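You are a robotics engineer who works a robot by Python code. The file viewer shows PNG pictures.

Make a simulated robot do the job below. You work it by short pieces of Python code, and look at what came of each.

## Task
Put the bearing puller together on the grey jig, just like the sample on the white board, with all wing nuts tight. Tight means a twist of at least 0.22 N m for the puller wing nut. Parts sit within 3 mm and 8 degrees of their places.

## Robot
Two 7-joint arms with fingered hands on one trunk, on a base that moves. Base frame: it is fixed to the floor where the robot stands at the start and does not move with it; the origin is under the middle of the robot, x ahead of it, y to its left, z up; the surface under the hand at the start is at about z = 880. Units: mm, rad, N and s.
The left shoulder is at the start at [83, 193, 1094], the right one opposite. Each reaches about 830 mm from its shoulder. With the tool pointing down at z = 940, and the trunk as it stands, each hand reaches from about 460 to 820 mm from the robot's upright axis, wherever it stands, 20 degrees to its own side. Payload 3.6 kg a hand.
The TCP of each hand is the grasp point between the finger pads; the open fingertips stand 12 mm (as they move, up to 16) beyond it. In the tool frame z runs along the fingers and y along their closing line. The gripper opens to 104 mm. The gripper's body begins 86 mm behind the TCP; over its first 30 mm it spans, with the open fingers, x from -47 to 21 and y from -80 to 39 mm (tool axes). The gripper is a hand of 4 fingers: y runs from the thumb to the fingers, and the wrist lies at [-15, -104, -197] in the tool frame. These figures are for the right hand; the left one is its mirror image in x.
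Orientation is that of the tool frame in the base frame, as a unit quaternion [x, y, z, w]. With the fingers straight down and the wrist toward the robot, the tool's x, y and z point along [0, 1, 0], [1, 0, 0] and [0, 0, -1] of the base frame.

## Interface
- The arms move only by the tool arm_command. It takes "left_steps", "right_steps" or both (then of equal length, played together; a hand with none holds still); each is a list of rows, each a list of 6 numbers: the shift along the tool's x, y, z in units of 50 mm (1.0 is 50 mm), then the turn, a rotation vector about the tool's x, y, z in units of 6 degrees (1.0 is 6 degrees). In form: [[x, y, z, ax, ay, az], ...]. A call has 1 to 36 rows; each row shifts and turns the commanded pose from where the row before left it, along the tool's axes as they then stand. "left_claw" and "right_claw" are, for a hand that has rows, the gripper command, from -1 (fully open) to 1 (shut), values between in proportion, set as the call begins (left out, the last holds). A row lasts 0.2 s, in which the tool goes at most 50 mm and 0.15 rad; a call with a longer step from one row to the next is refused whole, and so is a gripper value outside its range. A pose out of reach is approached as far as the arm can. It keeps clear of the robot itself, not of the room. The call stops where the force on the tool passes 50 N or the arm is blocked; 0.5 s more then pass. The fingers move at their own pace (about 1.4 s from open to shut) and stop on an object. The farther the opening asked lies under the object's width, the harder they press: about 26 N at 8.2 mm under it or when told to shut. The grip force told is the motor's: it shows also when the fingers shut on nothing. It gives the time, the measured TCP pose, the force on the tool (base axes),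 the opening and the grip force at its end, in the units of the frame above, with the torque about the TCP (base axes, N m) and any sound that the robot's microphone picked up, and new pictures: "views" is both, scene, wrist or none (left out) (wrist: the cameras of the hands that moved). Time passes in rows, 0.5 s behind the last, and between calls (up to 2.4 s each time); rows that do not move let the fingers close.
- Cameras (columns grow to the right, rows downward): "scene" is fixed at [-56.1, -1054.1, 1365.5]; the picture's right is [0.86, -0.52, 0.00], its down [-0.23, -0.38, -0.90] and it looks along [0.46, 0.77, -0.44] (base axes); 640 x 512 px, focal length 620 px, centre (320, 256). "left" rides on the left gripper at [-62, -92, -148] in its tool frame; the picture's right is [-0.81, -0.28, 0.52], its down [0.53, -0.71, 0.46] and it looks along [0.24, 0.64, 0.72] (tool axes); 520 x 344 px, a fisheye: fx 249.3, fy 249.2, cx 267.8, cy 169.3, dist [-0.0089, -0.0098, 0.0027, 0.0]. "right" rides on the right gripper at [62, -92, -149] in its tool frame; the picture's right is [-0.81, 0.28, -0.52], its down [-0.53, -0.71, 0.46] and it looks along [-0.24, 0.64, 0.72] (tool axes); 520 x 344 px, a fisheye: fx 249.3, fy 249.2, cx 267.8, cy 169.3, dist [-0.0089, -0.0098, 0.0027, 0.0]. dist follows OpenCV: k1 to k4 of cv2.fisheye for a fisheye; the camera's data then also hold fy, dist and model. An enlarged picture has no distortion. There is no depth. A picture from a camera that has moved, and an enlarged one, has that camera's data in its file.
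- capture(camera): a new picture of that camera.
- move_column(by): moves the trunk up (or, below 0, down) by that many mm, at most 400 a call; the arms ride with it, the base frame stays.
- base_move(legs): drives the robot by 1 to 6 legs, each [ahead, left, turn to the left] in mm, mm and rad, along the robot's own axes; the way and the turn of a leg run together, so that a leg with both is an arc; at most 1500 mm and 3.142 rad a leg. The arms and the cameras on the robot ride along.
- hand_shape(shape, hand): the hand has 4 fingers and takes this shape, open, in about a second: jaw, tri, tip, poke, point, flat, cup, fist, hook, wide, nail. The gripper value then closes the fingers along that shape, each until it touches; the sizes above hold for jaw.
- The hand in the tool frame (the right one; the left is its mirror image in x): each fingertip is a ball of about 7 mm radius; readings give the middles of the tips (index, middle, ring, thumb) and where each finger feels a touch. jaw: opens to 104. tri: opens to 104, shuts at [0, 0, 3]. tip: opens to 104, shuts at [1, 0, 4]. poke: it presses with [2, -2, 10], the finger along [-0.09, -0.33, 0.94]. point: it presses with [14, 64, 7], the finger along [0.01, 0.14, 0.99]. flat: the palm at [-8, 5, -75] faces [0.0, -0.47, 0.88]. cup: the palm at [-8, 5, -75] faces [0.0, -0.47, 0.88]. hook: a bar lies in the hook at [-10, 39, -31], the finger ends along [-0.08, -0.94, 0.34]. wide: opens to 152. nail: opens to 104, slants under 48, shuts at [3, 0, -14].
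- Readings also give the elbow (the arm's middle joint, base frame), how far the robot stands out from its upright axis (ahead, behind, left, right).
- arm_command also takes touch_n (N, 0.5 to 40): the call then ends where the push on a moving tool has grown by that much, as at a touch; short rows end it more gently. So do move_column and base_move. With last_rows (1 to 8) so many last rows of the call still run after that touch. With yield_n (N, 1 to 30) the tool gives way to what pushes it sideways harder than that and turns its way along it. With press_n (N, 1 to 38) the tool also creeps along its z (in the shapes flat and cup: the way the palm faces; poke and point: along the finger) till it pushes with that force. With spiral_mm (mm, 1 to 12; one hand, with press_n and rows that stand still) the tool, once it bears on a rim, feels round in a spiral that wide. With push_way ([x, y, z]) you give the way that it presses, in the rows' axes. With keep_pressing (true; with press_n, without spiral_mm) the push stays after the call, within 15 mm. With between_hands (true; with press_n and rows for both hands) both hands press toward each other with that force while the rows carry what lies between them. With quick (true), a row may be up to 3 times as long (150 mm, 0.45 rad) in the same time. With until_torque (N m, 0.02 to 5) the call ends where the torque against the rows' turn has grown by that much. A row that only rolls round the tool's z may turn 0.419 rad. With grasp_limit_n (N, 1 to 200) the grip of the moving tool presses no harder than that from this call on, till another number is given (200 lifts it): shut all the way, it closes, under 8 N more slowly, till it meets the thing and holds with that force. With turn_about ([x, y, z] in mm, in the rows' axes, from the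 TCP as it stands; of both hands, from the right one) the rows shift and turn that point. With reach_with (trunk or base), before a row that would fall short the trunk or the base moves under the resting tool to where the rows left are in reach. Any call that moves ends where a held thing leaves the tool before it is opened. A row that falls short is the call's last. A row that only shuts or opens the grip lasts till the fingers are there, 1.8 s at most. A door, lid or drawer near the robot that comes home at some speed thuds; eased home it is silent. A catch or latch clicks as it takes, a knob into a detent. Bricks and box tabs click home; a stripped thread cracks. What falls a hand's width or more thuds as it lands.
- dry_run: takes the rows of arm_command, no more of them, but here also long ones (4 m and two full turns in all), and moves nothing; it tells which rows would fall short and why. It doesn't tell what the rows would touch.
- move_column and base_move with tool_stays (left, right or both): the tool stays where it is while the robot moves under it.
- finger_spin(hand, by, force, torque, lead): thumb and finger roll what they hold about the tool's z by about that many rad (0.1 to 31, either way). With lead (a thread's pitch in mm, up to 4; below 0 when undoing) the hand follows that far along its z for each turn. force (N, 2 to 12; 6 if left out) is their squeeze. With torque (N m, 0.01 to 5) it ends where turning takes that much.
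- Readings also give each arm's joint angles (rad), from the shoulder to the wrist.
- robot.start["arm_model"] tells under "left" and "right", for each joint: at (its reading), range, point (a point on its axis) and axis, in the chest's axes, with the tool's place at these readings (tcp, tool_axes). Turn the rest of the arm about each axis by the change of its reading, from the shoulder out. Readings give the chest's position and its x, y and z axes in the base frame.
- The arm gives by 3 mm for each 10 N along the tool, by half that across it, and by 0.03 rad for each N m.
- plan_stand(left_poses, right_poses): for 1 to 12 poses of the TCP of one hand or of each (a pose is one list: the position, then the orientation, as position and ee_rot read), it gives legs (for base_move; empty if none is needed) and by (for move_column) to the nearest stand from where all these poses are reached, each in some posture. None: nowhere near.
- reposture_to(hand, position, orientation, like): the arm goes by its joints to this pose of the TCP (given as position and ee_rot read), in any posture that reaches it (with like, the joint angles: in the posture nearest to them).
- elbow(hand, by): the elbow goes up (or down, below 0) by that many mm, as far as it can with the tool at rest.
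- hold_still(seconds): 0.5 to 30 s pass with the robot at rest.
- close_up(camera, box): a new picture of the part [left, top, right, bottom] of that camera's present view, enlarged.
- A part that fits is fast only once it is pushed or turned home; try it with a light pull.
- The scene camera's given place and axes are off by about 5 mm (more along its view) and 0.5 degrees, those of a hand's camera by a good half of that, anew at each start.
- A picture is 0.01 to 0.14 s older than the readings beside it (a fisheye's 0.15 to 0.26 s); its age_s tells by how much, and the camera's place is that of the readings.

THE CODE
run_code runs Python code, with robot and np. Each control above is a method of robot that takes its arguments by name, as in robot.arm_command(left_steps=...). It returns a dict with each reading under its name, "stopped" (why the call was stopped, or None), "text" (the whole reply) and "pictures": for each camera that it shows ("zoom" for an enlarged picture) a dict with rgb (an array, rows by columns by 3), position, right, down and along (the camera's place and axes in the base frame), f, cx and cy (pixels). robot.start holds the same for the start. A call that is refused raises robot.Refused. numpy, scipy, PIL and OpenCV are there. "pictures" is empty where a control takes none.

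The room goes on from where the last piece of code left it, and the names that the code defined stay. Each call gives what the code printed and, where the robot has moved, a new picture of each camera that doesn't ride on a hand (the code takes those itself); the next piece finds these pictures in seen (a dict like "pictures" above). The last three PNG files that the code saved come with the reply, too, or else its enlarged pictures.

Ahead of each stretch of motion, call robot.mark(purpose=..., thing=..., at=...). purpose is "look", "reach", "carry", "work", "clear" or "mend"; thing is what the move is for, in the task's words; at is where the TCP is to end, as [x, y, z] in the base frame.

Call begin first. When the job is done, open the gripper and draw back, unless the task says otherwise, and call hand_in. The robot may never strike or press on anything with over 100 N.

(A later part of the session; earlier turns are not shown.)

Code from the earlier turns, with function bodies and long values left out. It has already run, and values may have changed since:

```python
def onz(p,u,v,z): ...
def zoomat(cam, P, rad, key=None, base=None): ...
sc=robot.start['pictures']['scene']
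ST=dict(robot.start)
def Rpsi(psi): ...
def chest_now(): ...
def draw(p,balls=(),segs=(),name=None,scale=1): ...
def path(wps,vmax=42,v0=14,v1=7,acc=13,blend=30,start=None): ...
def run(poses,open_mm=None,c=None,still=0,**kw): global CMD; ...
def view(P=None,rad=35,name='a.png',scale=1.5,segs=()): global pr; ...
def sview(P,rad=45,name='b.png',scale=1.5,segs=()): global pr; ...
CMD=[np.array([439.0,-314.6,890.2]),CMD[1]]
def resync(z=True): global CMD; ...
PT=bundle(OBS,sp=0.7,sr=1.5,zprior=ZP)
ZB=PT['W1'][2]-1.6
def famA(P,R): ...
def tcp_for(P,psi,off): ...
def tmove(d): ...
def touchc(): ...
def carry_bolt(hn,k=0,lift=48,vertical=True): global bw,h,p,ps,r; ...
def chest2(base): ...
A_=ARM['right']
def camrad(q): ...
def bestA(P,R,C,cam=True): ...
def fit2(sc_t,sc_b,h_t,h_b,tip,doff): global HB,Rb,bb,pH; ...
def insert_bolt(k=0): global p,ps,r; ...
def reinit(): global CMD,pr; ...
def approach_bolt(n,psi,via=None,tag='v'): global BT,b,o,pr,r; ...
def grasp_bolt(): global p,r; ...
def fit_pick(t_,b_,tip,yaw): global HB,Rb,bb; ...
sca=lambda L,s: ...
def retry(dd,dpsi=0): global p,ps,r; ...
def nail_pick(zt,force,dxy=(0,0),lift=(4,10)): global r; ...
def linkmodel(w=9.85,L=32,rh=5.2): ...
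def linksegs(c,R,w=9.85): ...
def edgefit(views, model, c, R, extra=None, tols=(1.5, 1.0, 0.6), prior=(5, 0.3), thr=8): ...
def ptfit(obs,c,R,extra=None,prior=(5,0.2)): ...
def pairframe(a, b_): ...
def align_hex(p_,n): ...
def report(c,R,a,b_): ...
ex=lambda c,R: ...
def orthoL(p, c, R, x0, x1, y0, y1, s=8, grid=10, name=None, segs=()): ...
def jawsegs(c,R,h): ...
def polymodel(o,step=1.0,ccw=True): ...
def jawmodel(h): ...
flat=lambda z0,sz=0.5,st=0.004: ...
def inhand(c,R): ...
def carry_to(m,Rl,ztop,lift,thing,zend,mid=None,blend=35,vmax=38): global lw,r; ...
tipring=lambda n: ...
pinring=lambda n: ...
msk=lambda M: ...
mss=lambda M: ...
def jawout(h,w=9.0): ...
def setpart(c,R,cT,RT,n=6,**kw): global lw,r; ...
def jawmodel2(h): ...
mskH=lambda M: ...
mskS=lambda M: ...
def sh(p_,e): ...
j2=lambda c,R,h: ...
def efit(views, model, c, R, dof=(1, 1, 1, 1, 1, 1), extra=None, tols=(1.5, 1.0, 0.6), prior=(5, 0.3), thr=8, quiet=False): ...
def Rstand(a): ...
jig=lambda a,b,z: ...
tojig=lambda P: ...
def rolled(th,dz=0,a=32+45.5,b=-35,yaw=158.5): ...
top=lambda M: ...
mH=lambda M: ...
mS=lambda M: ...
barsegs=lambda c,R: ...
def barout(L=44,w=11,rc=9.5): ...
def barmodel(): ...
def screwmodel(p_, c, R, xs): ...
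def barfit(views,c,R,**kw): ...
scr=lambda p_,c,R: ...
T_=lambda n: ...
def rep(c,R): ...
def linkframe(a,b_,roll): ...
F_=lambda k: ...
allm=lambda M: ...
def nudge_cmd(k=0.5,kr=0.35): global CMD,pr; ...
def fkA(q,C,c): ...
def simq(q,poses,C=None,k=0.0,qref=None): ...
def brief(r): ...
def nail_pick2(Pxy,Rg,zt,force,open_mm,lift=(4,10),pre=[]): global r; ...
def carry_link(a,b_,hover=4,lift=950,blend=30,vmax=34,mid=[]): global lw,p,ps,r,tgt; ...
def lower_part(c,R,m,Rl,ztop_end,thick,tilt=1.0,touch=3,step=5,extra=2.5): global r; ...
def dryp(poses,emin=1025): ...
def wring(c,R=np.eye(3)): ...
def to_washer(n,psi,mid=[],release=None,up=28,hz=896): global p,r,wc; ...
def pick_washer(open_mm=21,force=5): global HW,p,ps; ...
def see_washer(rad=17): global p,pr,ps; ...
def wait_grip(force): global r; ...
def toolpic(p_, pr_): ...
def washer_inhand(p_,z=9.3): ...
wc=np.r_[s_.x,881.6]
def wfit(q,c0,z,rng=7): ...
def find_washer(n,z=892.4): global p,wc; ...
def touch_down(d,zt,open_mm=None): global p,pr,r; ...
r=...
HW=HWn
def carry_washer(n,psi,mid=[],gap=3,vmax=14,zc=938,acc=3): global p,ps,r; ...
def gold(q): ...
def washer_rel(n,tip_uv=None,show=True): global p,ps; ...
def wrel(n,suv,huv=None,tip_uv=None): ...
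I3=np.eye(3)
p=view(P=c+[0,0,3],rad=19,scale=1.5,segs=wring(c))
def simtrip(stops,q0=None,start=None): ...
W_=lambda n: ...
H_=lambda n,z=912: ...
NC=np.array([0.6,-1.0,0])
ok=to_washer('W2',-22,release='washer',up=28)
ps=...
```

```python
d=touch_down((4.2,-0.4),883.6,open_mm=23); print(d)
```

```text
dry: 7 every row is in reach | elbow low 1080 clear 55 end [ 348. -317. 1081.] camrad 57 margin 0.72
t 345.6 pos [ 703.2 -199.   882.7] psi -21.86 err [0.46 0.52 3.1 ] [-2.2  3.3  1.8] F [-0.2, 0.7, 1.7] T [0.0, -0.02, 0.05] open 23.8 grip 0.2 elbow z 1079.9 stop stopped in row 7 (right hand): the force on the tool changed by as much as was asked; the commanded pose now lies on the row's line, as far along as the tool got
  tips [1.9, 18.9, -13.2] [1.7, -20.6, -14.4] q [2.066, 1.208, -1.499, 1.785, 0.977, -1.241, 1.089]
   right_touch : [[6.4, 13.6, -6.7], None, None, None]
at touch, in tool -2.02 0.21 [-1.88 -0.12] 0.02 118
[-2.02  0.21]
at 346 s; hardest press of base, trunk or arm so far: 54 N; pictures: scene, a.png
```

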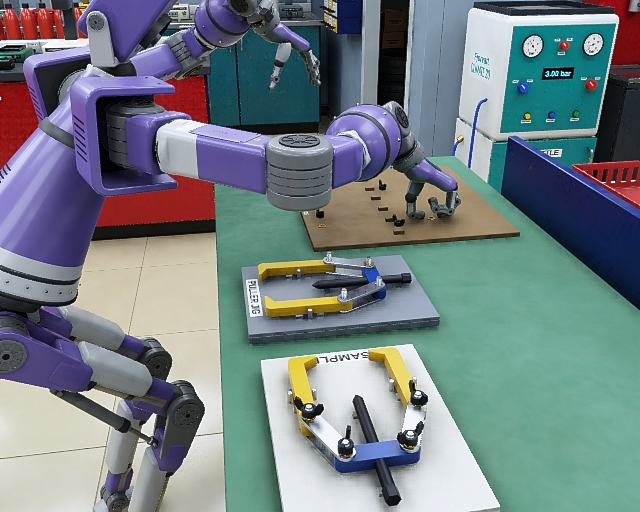

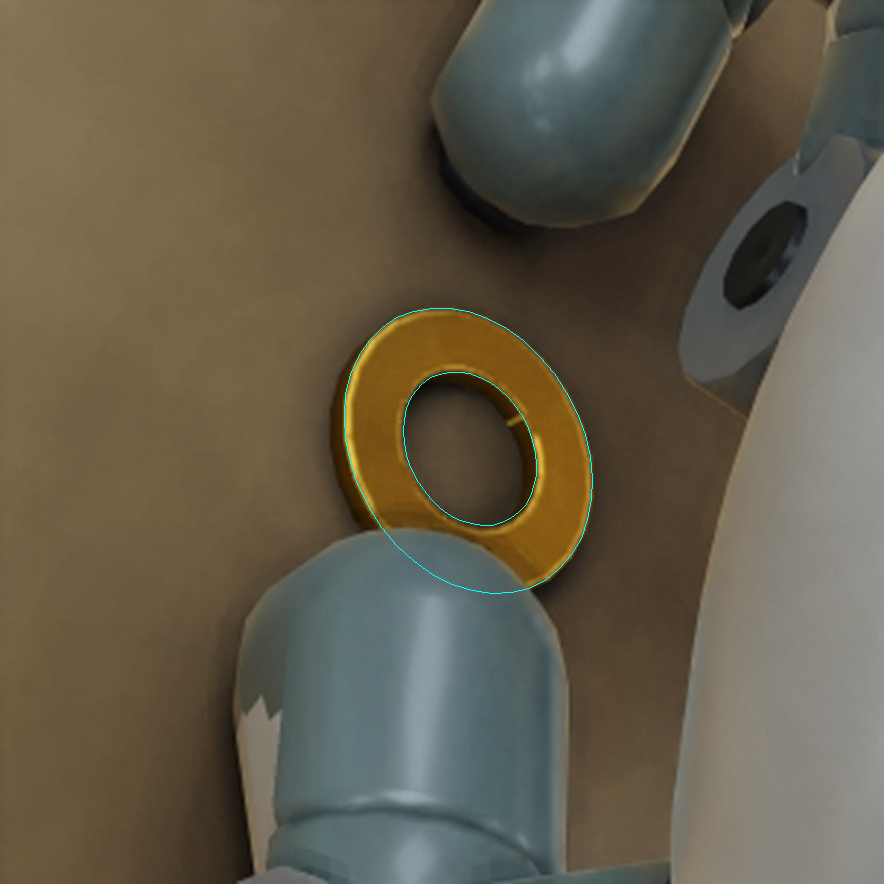

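```python
def pinch_washer(d,tx=0.3,ty=-0.5):
    global r,HW
    G=tmove((d[0]-tx,d[1]-ty,0)); robot.mark(purpose='reach',thing='washer',at=G.tolist())
    if np.hypot(d[0]-tx,d[1]-ty)>1.2:
        r=run([(G,CMD[1])]); r=run([],c=1,still=1,grasp_limit_n=3,press_n=2.5)
    else: r=run([(G,CMD[1])],c=1,still=1,grasp_limit_n=3,press_n=2.5)
    resync()
    for i in range(2):
        if r['right_finger_force']<1.8: r=run([],c=1,still=2)
    see_washer(); HW=washer_inhand(p)
pinch_washer(d)
```

```text
t 346.1 pos [ 701.9 -200.3  883.7] psi -21.86 err [-0.64  1.64  1.  ] [-2.2  3.3  1.8] F [-0.9, 0.3, 0.7] T [-0.03, -0.03, 0.02] open 23.1 grip 0.0 elbow z 1082.4 stop None
  tips [1.6, 19.3, -13.0] [1.7, -20.6, -14.4] q [2.068, 1.211, -1.497, 1.784, 0.981, -1.239, 1.082]
   right_touch : [[5.2, 15.0, -6.2], None, None, None]
t 347.7 pos [ 701.9 -200.1  883.9] psi -21.86 err [-0.64  1.84  1.2 ] [-1.1  1.7  1.8] F [-0.8, -1.2, 3.3] T [0.01, -0.06, 0.05] open 8.2 grip 2.7 elbow z 1082.4 stop None
  tips [2.6, 10.7, -13.2] [3.5, -15.4, -15.4] q [2.066, 1.211, -1.496, 1.784, 0.979, -1.239, 1.084]
   right_touch : [[1.6, 7.3, -6.5], None, None, [0.3, -9.0, -6.6]]
campose [ 702.37 -200.42  884.32]
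washer in hand [1.55 2.34 9.3  8.  ] 0.02 [1.7  2.35 9.3  4.4 ] 0.06
at 348 s; hardest press of base, trunk or arm so far: 54 N; pictures: scene, a.png, b.png
```

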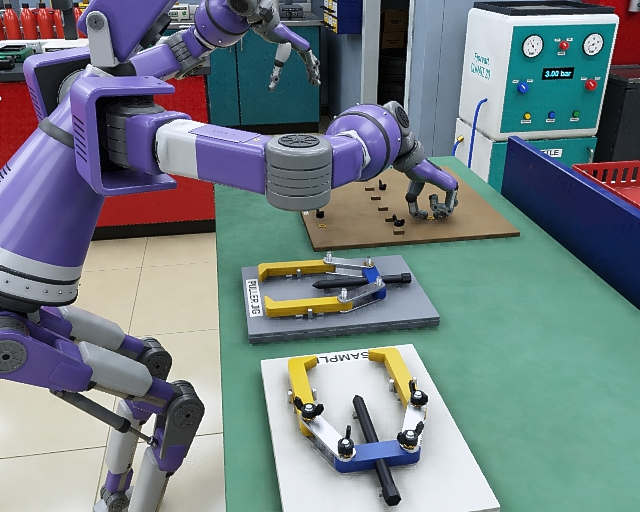

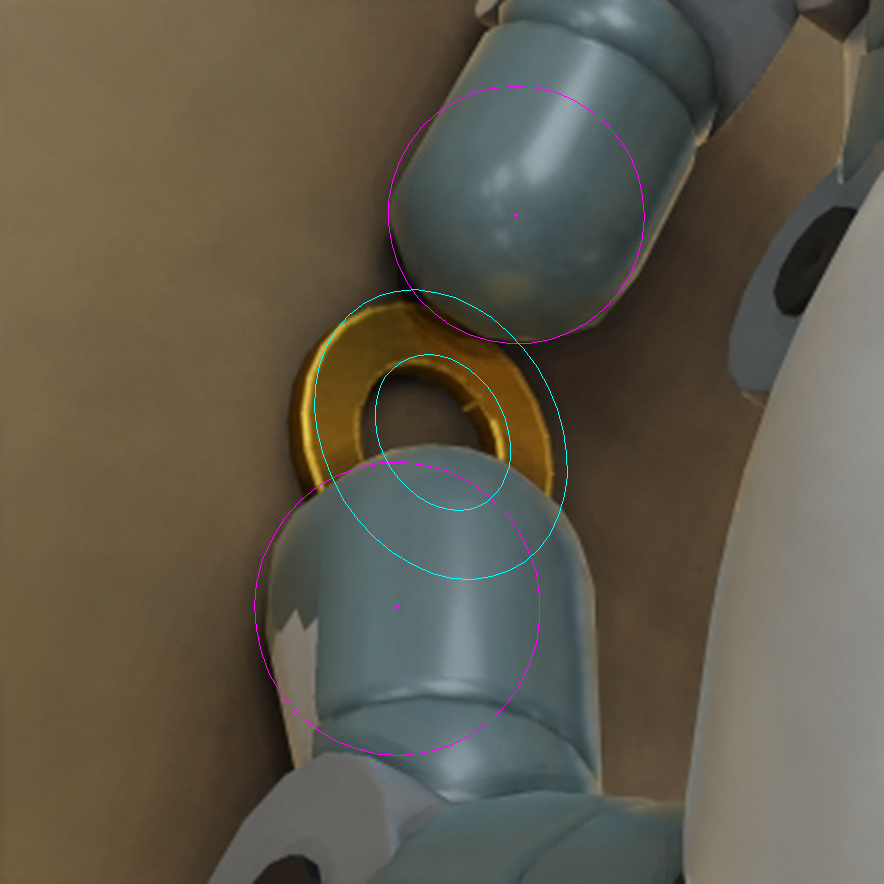

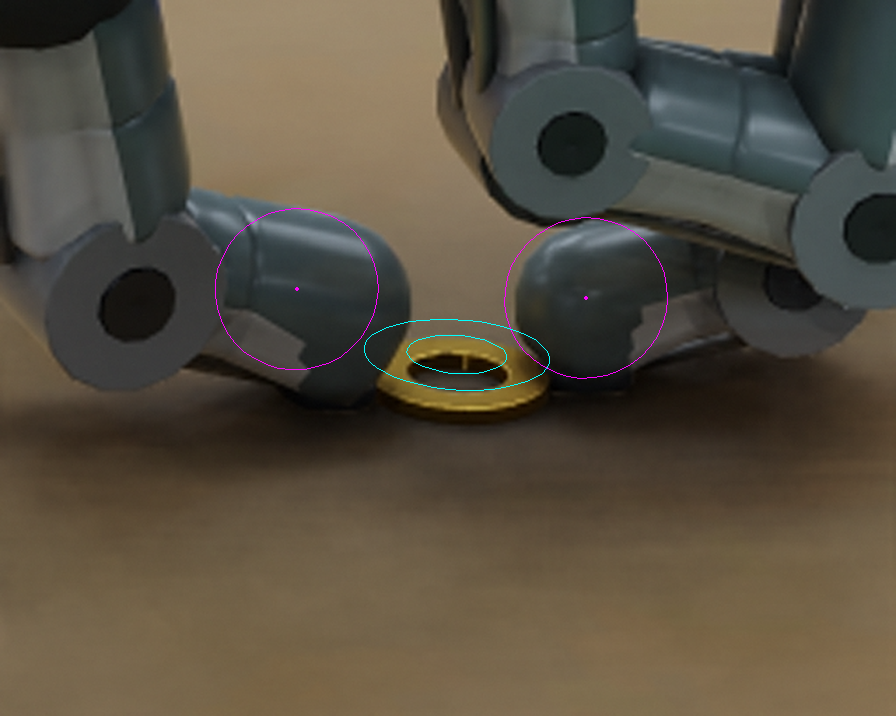

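```python
HW=np.array([1.2,-1.5,-9.3])
ok=carry_washer('H3',-22,gap=4,vmax=18,acc=3); print(ok, r.get('right_touch'))
```

```text
dry: 30 every row is in reach | elbow low 1081 clear 56 end [  47. -313. 1081.] camrad 88 margin 0.35
t 354.0 pos [ 427.  -405.8  926.7] psi -22.02 err [-2.26  2.26 -1.9 ] [-2.2  3.3 -0.3] F [-0.7, -0.2, 0.4] T [-0.01, 0.01, -0.01] open 7.6 grip 2.4 elbow z 1084.1 stop None
  tips [2.6, 10.7, -13.2] [2.9, -14.6, -14.3] q [2.199, 2.213, -1.475, 2.039, 1.436, -1.082, 0.276]
   right_mean force : [0.24, -0.13, -0.1]
   right_touch : [[-1.1, 6.0, -6.9], None, None, [0.3, -8.6, -6.7]]
campose [ 427.4  -407.32  928.  ]
True [[-1.1, 6.0, -6.9], None, None, [0.3, -8.6, -6.7]]
at 354 s; hardest press of base, trunk or arm so far: 54 N; pictures: scene, b.png, a.png
```

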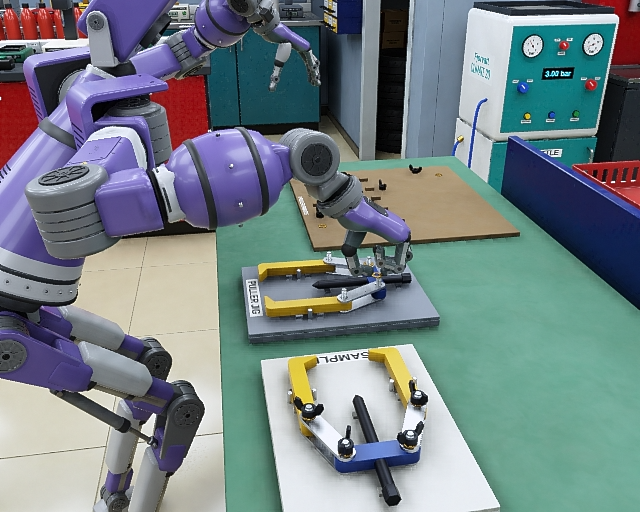

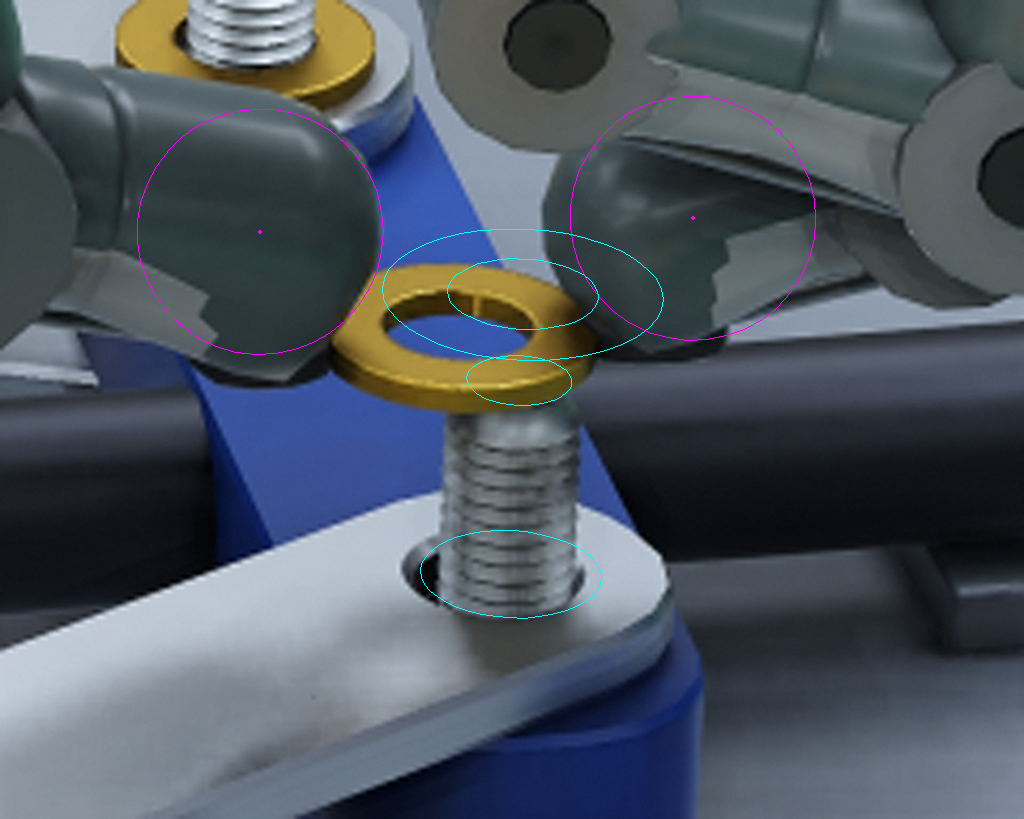

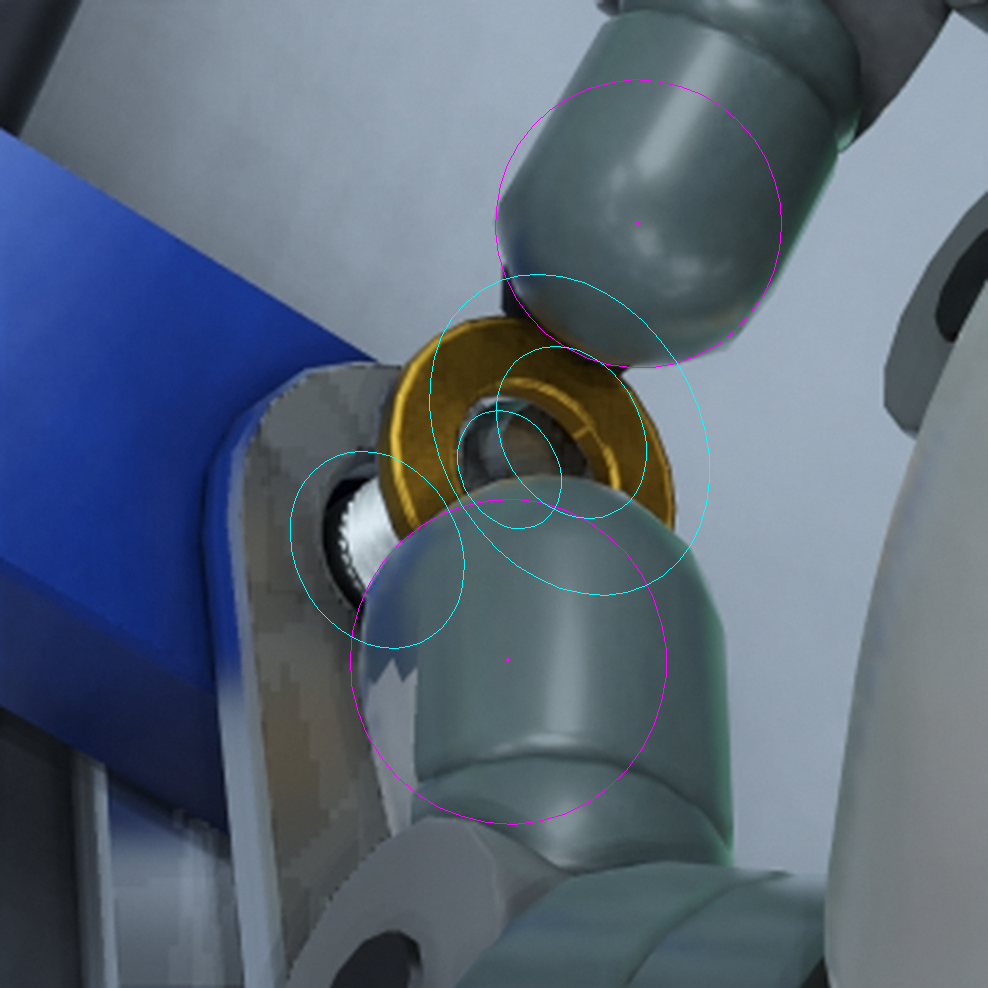

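```python
X=wrel('H3',(461,325),tip_uv=(546,476))
```

```text
washer in hand [2.05 2.23 9.3  8.  ] 0.01 [1.71 2.43 9.3  4.4 ] 0.1
washer [ 426.32 -403.74  935.44] rel tip [-2.01  2.65  3.14] [0.3198305998378948, 0.3198305998379326] align [ 0.41  1.53 -0.85]
at 354 s; hardest press of base, trunk or arm so far: 54 N; pictures: b.png, a.png
```

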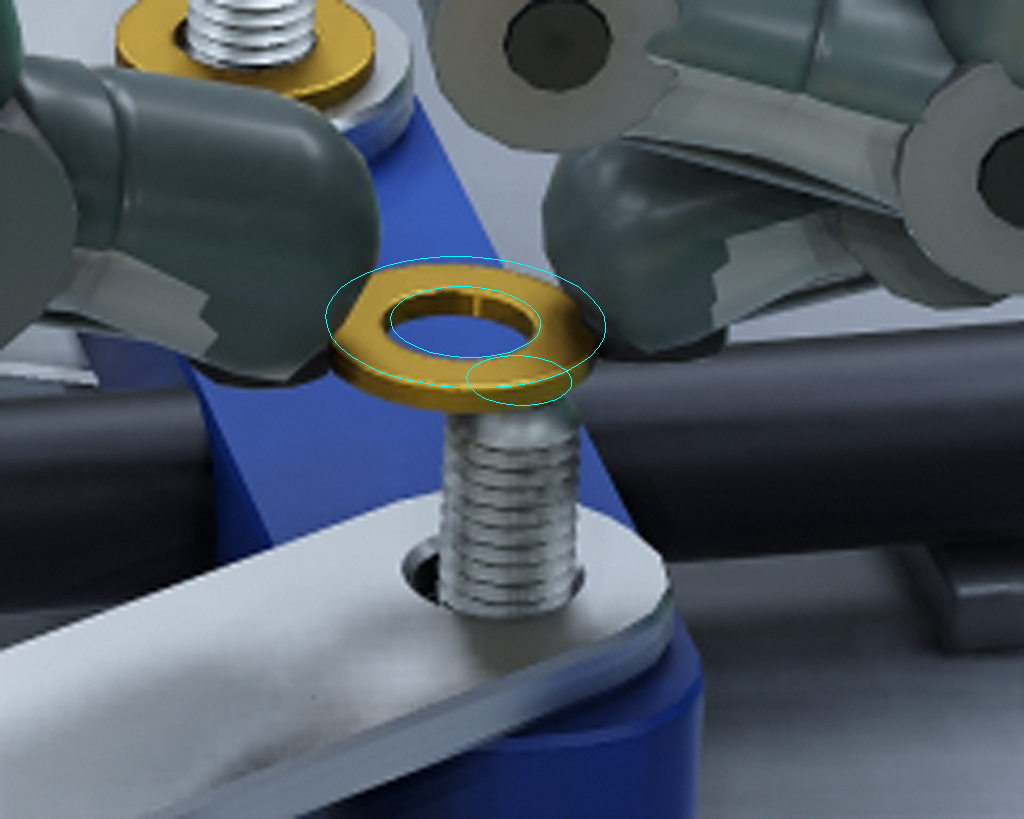

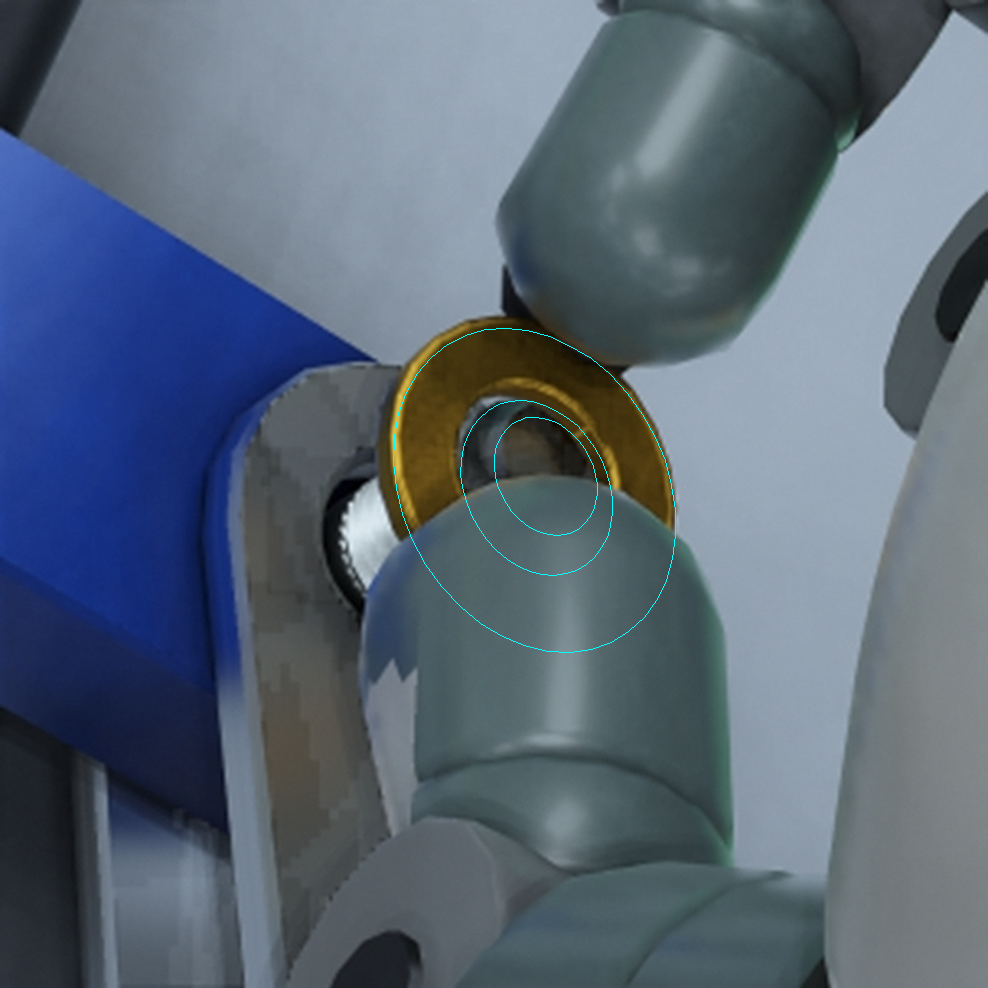

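```python
def seat_washer(n,X):
    global ps,p
    robot.mark(purpose='carry',thing='washer',at=(CMD[0]+T_(n)-X-[0,0,11]).tolist())
    lower_part(X,I3,T_(n),I3,921.2,1.6,touch=2,step=3.5,extra=1.8)
    c=PT[n]*[1,1,0]+[0,0,921.2]
    ps=sview(c+[0,0,4],24,scale=1.2,segs=wring(c)); p=view(P=c+[0,0,3],rad=19,scale=1.3,segs=wring(c))
seat_washer('H3',X+[0.1,0.1,0.2])
```

```text
dry: 9 every row is in reach | elbow low 1084 clear 109 end [  49. -315. 1084.] camrad 88 margin 0.36
t 356.4 pos [ 430.  -408.8  913.2] psi -22.02 err [-1.17  2.01  0.84] [-2.2  3.3 -0.3] F [0.6, 0.6, 1.0] T [-0.01, -0.03, 0.01] open 7.7 grip 3.4 elbow z 1087.0 stop stopped in row 9 (right hand): the force on the tool changed by as much as was asked; the commanded pose now lies on the row's line, as far along as the tool got
  tips [2.7, 10.1, -13.3] [2.9, -14.6, -14.3] q [2.19, 2.208, -1.518, 2.028, 1.417, -1.033, 0.278]
   right_touch : [[1.0, 6.3, -7.1], None, None, [0.5, -8.4, -6.6]]
left to go -0.9552363133594781
campose [ 430.08 -408.84  913.7 ]
at 356 s; hardest press of base, trunk or arm so far: 54 N; pictures: scene, b.png, a.png
```

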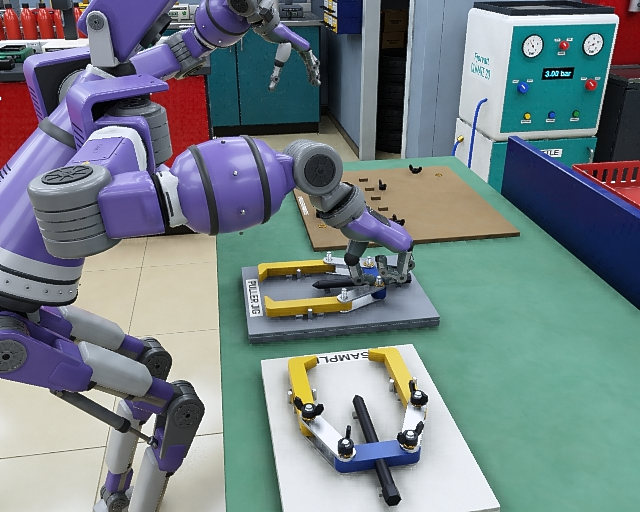

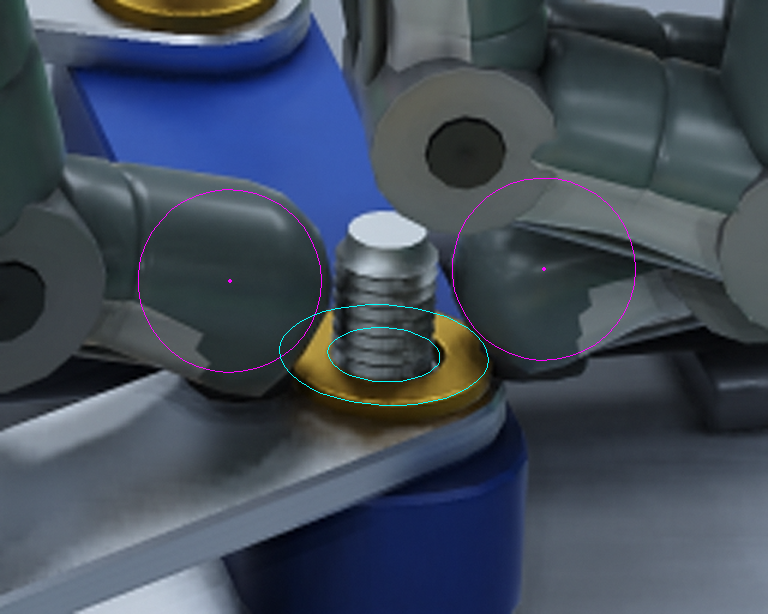

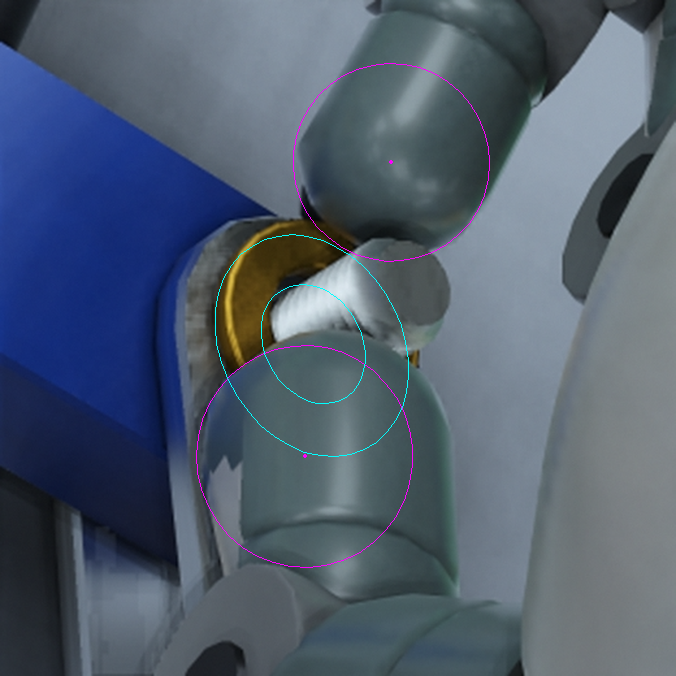

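```python
def to_washer(n,psi,mid=[],release=None,up=28,hz=895):
    global r,p,wc
    G=tcp_for(PT[n],psi,NC); U=CMD[0]+[0,0,up]
    v=(G-U)[:2]; v/=np.linalg.norm(v)
    pp=path([(U,CMD[1])]+mid+[((G[0]-25*v[0],G[1]-25*v[1],928),psi),((G[0],G[1],hz),psi)],v0=8,v1=4,acc=11)
    if not dryp(pp+[(np.array([G[0],G[1],882]),Rpsi(psi))]): return False
    if release:
        robot.mark(purpose='clear',thing=release,at=U.tolist()); r=run([],open_mm=25,still=1)
    robot.mark(purpose='reach',thing='washer',at=[float(G[0]),float(G[1]),883.6])
    r=run(pp,still=1)
    if r['stopped']: return False
    nudge_cmd(0.8); find_washer(n); return True
ok=to_washer('W4',-5,release='washer',up=28); print(ok)
c=PT['H3']*[1,1,0]+[0,0,921.2]; ps=zoomat('scene',c,24,base=sc); draw(ps,(),[],name='b.png',scale=1.0)
```

```text
dry: 21 every row is in reach | elbow low 1075 clear 50 end [ 505. -111. 1076.] camrad 78 margin 0.36
t 357.6 pos [ 430.1 -408.8  913.1] psi -21.92 err [-1.07  2.01 -0.1 ] [0.5 2.8 1.4] F [0.5, -0.2, -0.2] T [0.0, -0.02, 0.0] open 25.3 grip 0.1 elbow z 1086.8 stop None
  tips [2.5, 19.9, -13.3] [1.8, -21.0, -14.5] q [2.19, 2.206, -1.52, 2.028, 1.417, -1.033, 0.279]
   right_mean force : [0.18, -0.06, 0.22]
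t 362.1 pos [885.6  -9.  896.3] psi -4.94 err [0.8  2.69 1.3 ] [-2.9 -2.7  1. ] F [0.0, 0.6, 0.3] T [0.02, -0.02, -0.01] open 25.2 grip 0.0 elbow z 1080.8 stop None
  tips [2.5, 19.9, -13.3] [1.8, -21.0, -14.5] q [2.098, 0.351, -1.421, 0.756, 1.089, -1.073, 0.6]
[883.39  -9.35 892.4 ] [883.35  -9.13] 0.03 87
in tool [-1.62 -0.7   4.05] cam z 896.4427270570105 cmd z 896.0970908228043
True
at 362 s; hardest press of base, trunk or arm so far: 54 N; pictures: scene, a.png, b.png
```

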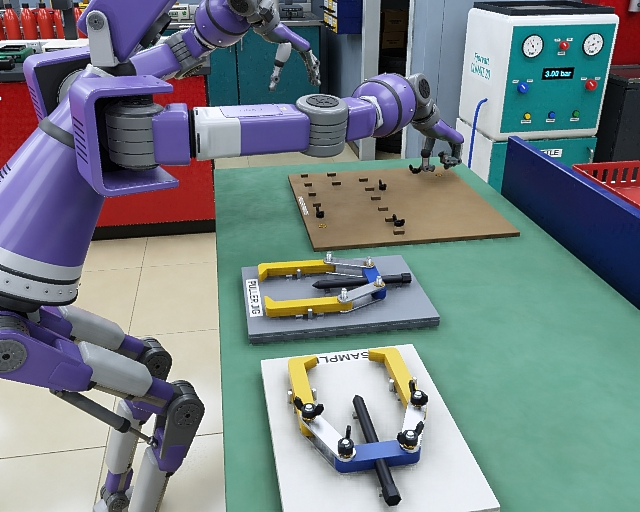

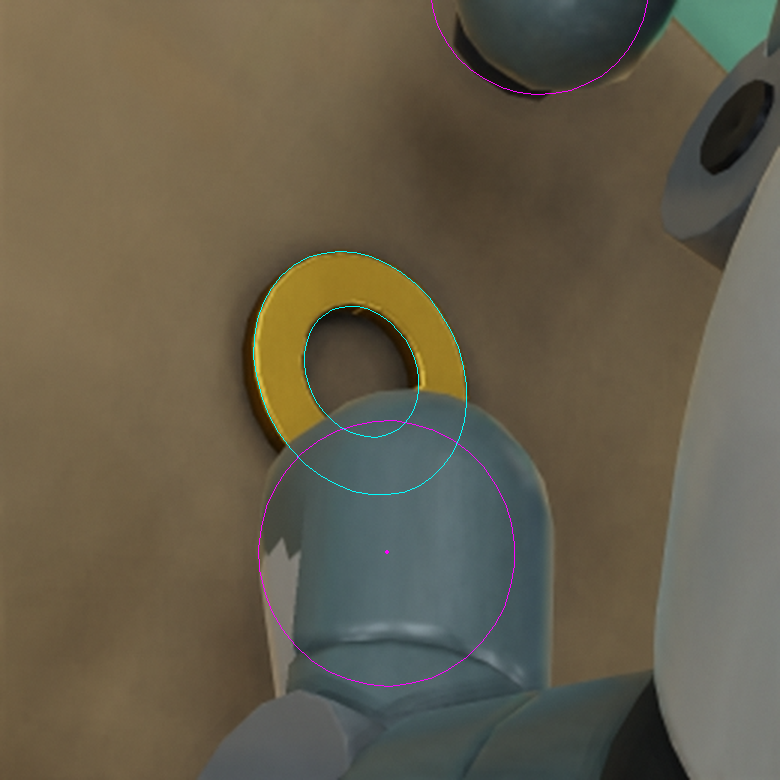

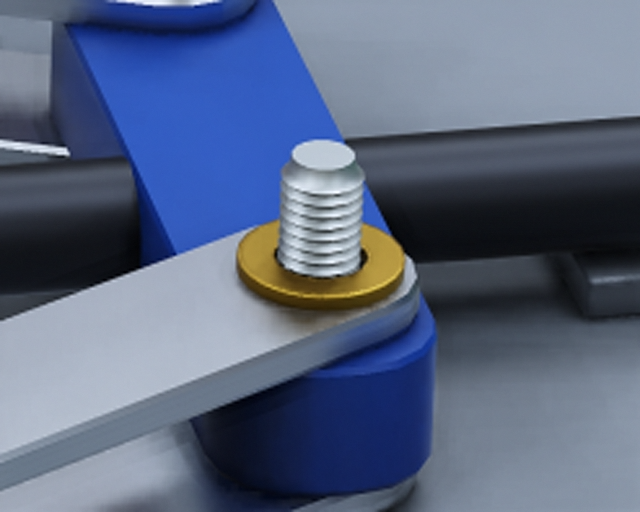

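```python
d=touch_down((-2.2,-0.1),883.6); print(d)
```

```text
dry: 8 every row is in reach | elbow low 1072 clear 47 end [ 505. -110. 1073.] camrad 78 margin 0.72
t 364.1 pos [883.5 -12.  883.8] psi -4.94 err [-1.1  -0.77  4.2 ] [-4.4 -4.1  1. ] F [-0.3, -0.4, 1.3] T [-0.02, -0.02, -0.03] open 25.2 grip 0.1 elbow z 1070.8 stop stopped in row 7 (right hand): the force on the tool changed by as much as was asked; the commanded pose now lies on the row's line, as far along as the tool got
  tips [1.8, 19.7, -13.5] [1.8, -21.0, -14.5] q [2.075, 0.363, -1.419, 0.771, 1.077, -1.058, 0.611]
   right_touch : [[5.8, 16.3, -5.8], None, None, None]
at touch, in tool 1.8 -0.64 [1.88 0.62] 0.03 133
[ 1.8  -0.64]
at 364 s; hardest press of base, trunk or arm so far: 54 N; pictures: scene, a.png
```

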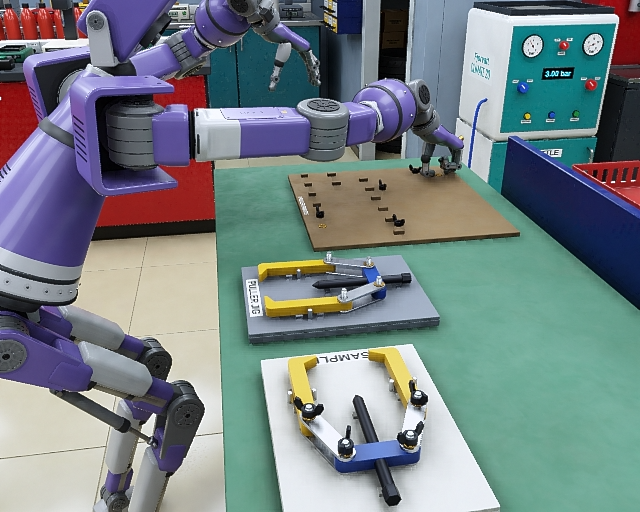

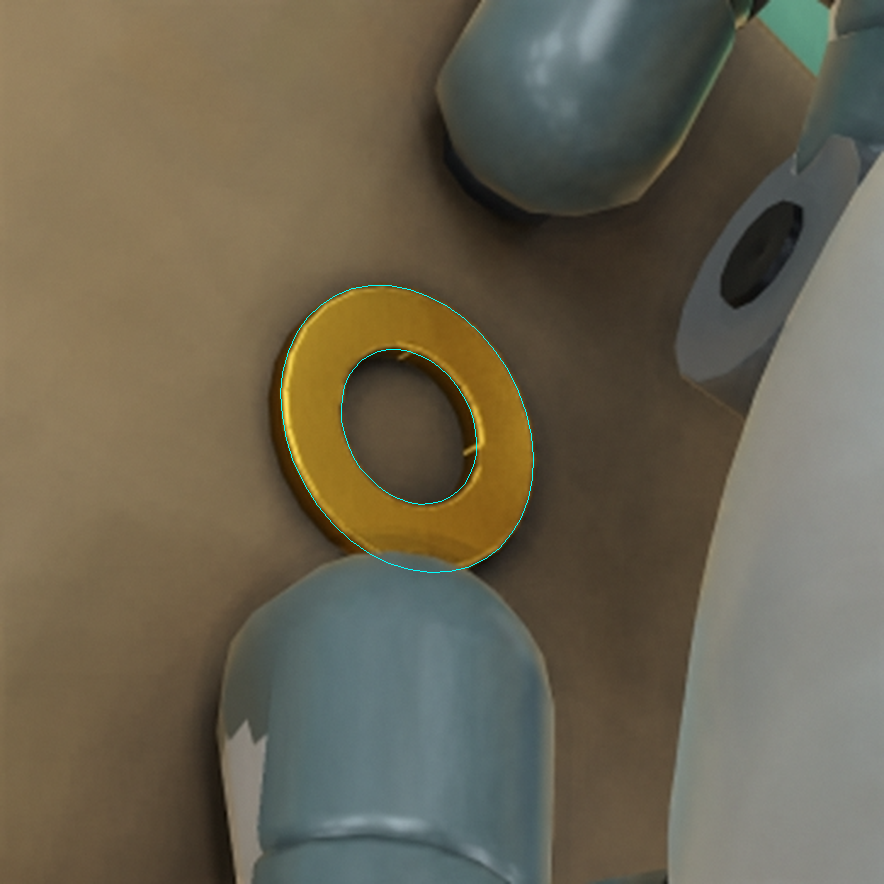

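```python
pinch_washer(d,tx=0.0)
```

```text
t 364.5 pos [884.  -12.  883.6] psi -4.94 err [-0.62 -2.58 -0.2 ] [-4.4 -4.1  1. ] F [0.1, -0.1, -0.2] T [-0.04, 0.0, -0.02] open 25.2 grip 0.1 elbow z 1074.0 stop None
  tips [1.8, 19.7, -13.5] [1.8, -21.0, -14.5] q [2.075, 0.363, -1.419, 0.775, 1.075, -1.059, 0.614]
   right_touch : [[6.1, 15.8, -5.3], None, None, None]
t 366.3 pos [884.  -11.7 883.2] psi -4.94 err [-0.62 -2.28 -0.6 ] [-1.6 -4.2  1. ] F [-0.4, -0.5, 3.8] T [0.04, -0.02, -0.03] open 9.8 grip 3.0 elbow z 1073.8 stop None
  tips [3.0, 10.4, -14.2] [2.5, -14.0, -14.6] q [2.075, 0.363, -1.419, 0.775, 1.072, -1.056, 0.616]
   right_touch : [[2.2, 7.6, -6.9], None, None, [-0.8, -9.2, -6.8]]
campose [884.05 -11.48 883.09]
washer in hand [1.12 1.65 9.3  8.  ] 0.01 [1.26 1.62 9.3  4.4 ] 0.02
at 366 s; hardest press of base, trunk or arm so far: 54 N; pictures: scene, a.png, b.png
```

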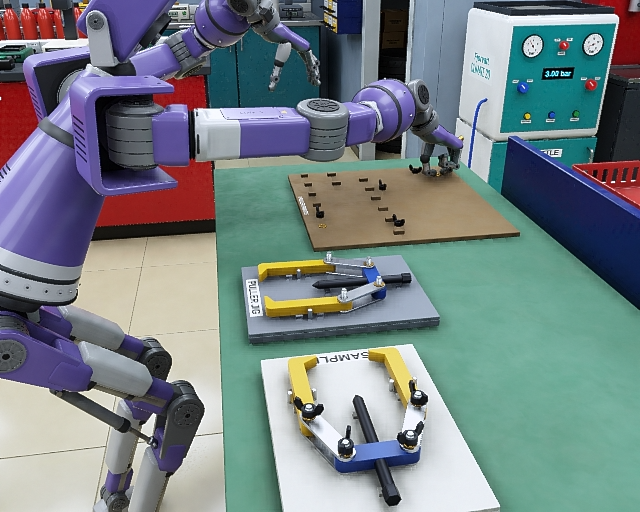

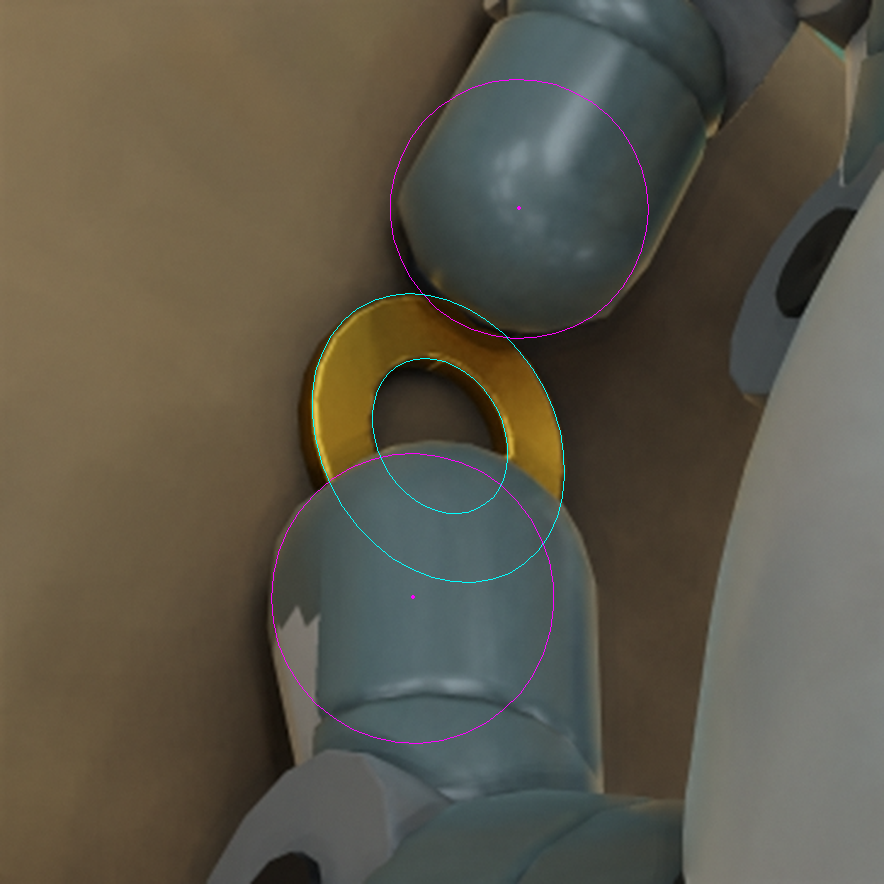

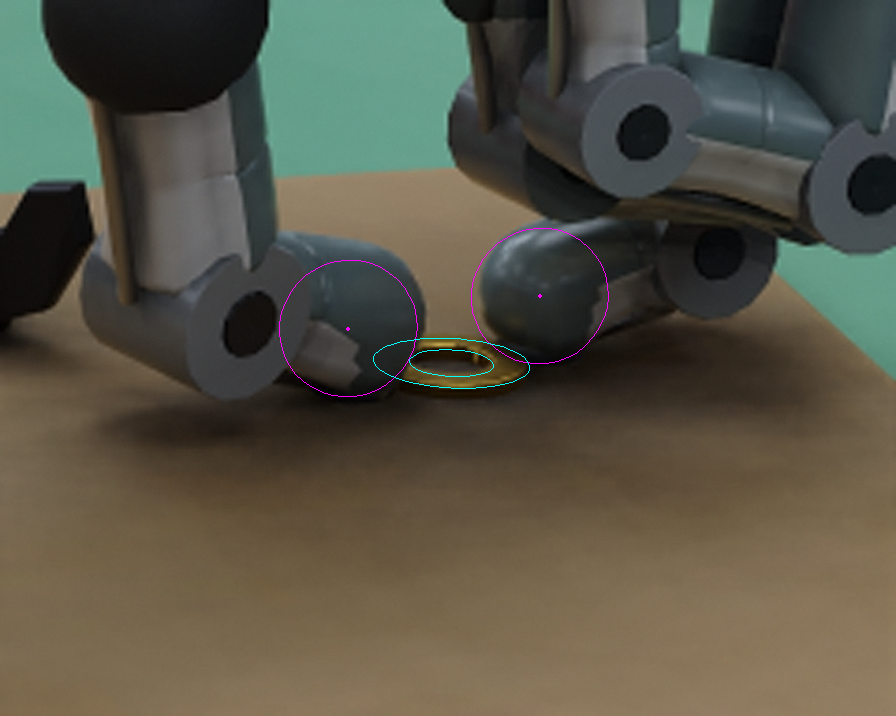

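```python
ok=carry_washer('H4',-22,gap=4,vmax=29,acc=4.5,zc=944); print(ok, r.get('right_touch'))
```

```text
dry: 34 every row is in reach | elbow low 1074 clear 49 end [  -3. -278. 1079.] camrad 90 margin 0.16
t 373.8 pos [ 363.3 -413.5  927.9] psi -22.18 err [-2.24 -1.34 -0.7 ] [ 1.7 -6.1 -3.1] F [0.7, 0.0, 0.4] T [0.0, -0.05, 0.0] open 9.4 grip 3.0 elbow z 1085.2 stop None
  tips [3.0, 10.4, -14.2] [2.5, -14.0, -14.6] q [2.192, 2.41, -1.461, 2.079, 1.552, -1.058, 0.103]
   right_mean force : [0.06, -0.02, -0.09]
   right_touch : [[0.5, 5.8, -8.1], None, None, [0.1, -8.9, -7.2]]
campose [ 363.78 -413.3   926.72]
True [[0.5, 5.8, -8.1], None, None, [0.1, -8.9, -7.2]]
at 374 s; hardest press of base, trunk or arm so far: 54 N; pictures: scene, b.png, a.png
```

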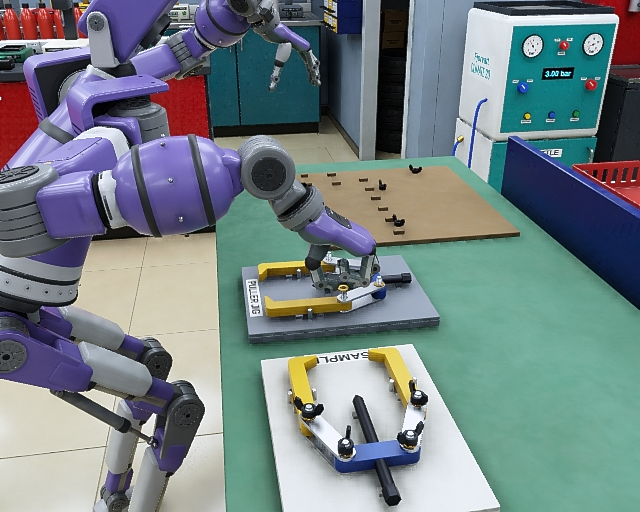

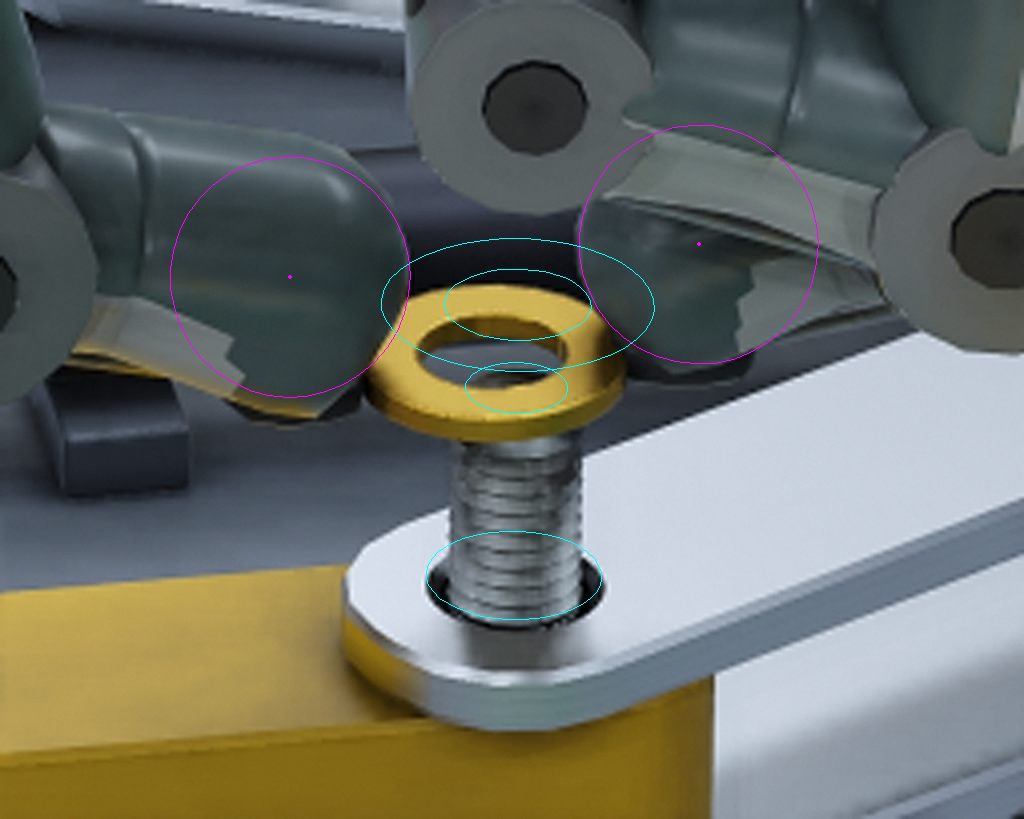

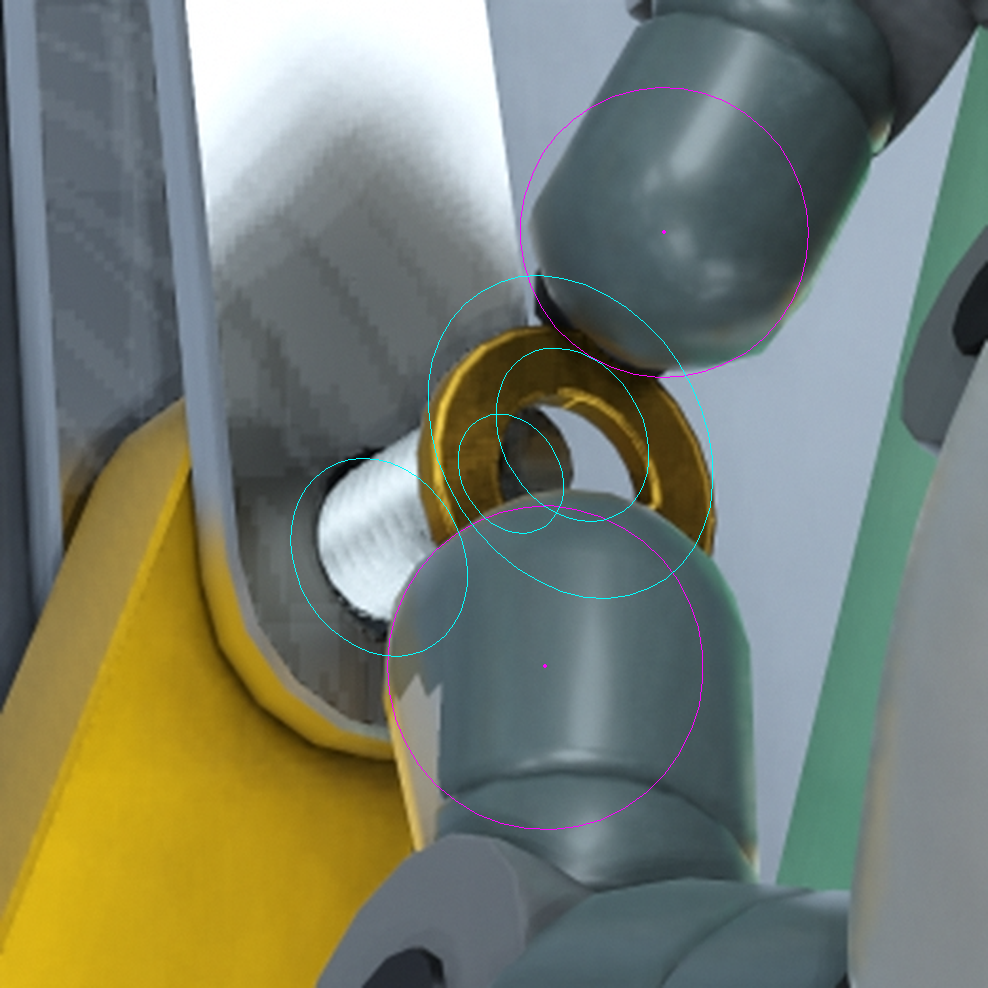

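```python
X=wrel('H4',(492,352))
```

```text
washer in hand [0.78 1.46 9.3  8.  ] 0.03 [1.25 1.49 9.3  4.4 ] 0.05
washer [ 362.39 -410.96  935.63] rel tip [-2.13 -0.58  3.33] [0.015116516738314646, 0.015116516738227483] align [-0.35  0.54 -0.51]
at 374 s; hardest press of base, trunk or arm so far: 54 N; pictures: b.png, a.png
```

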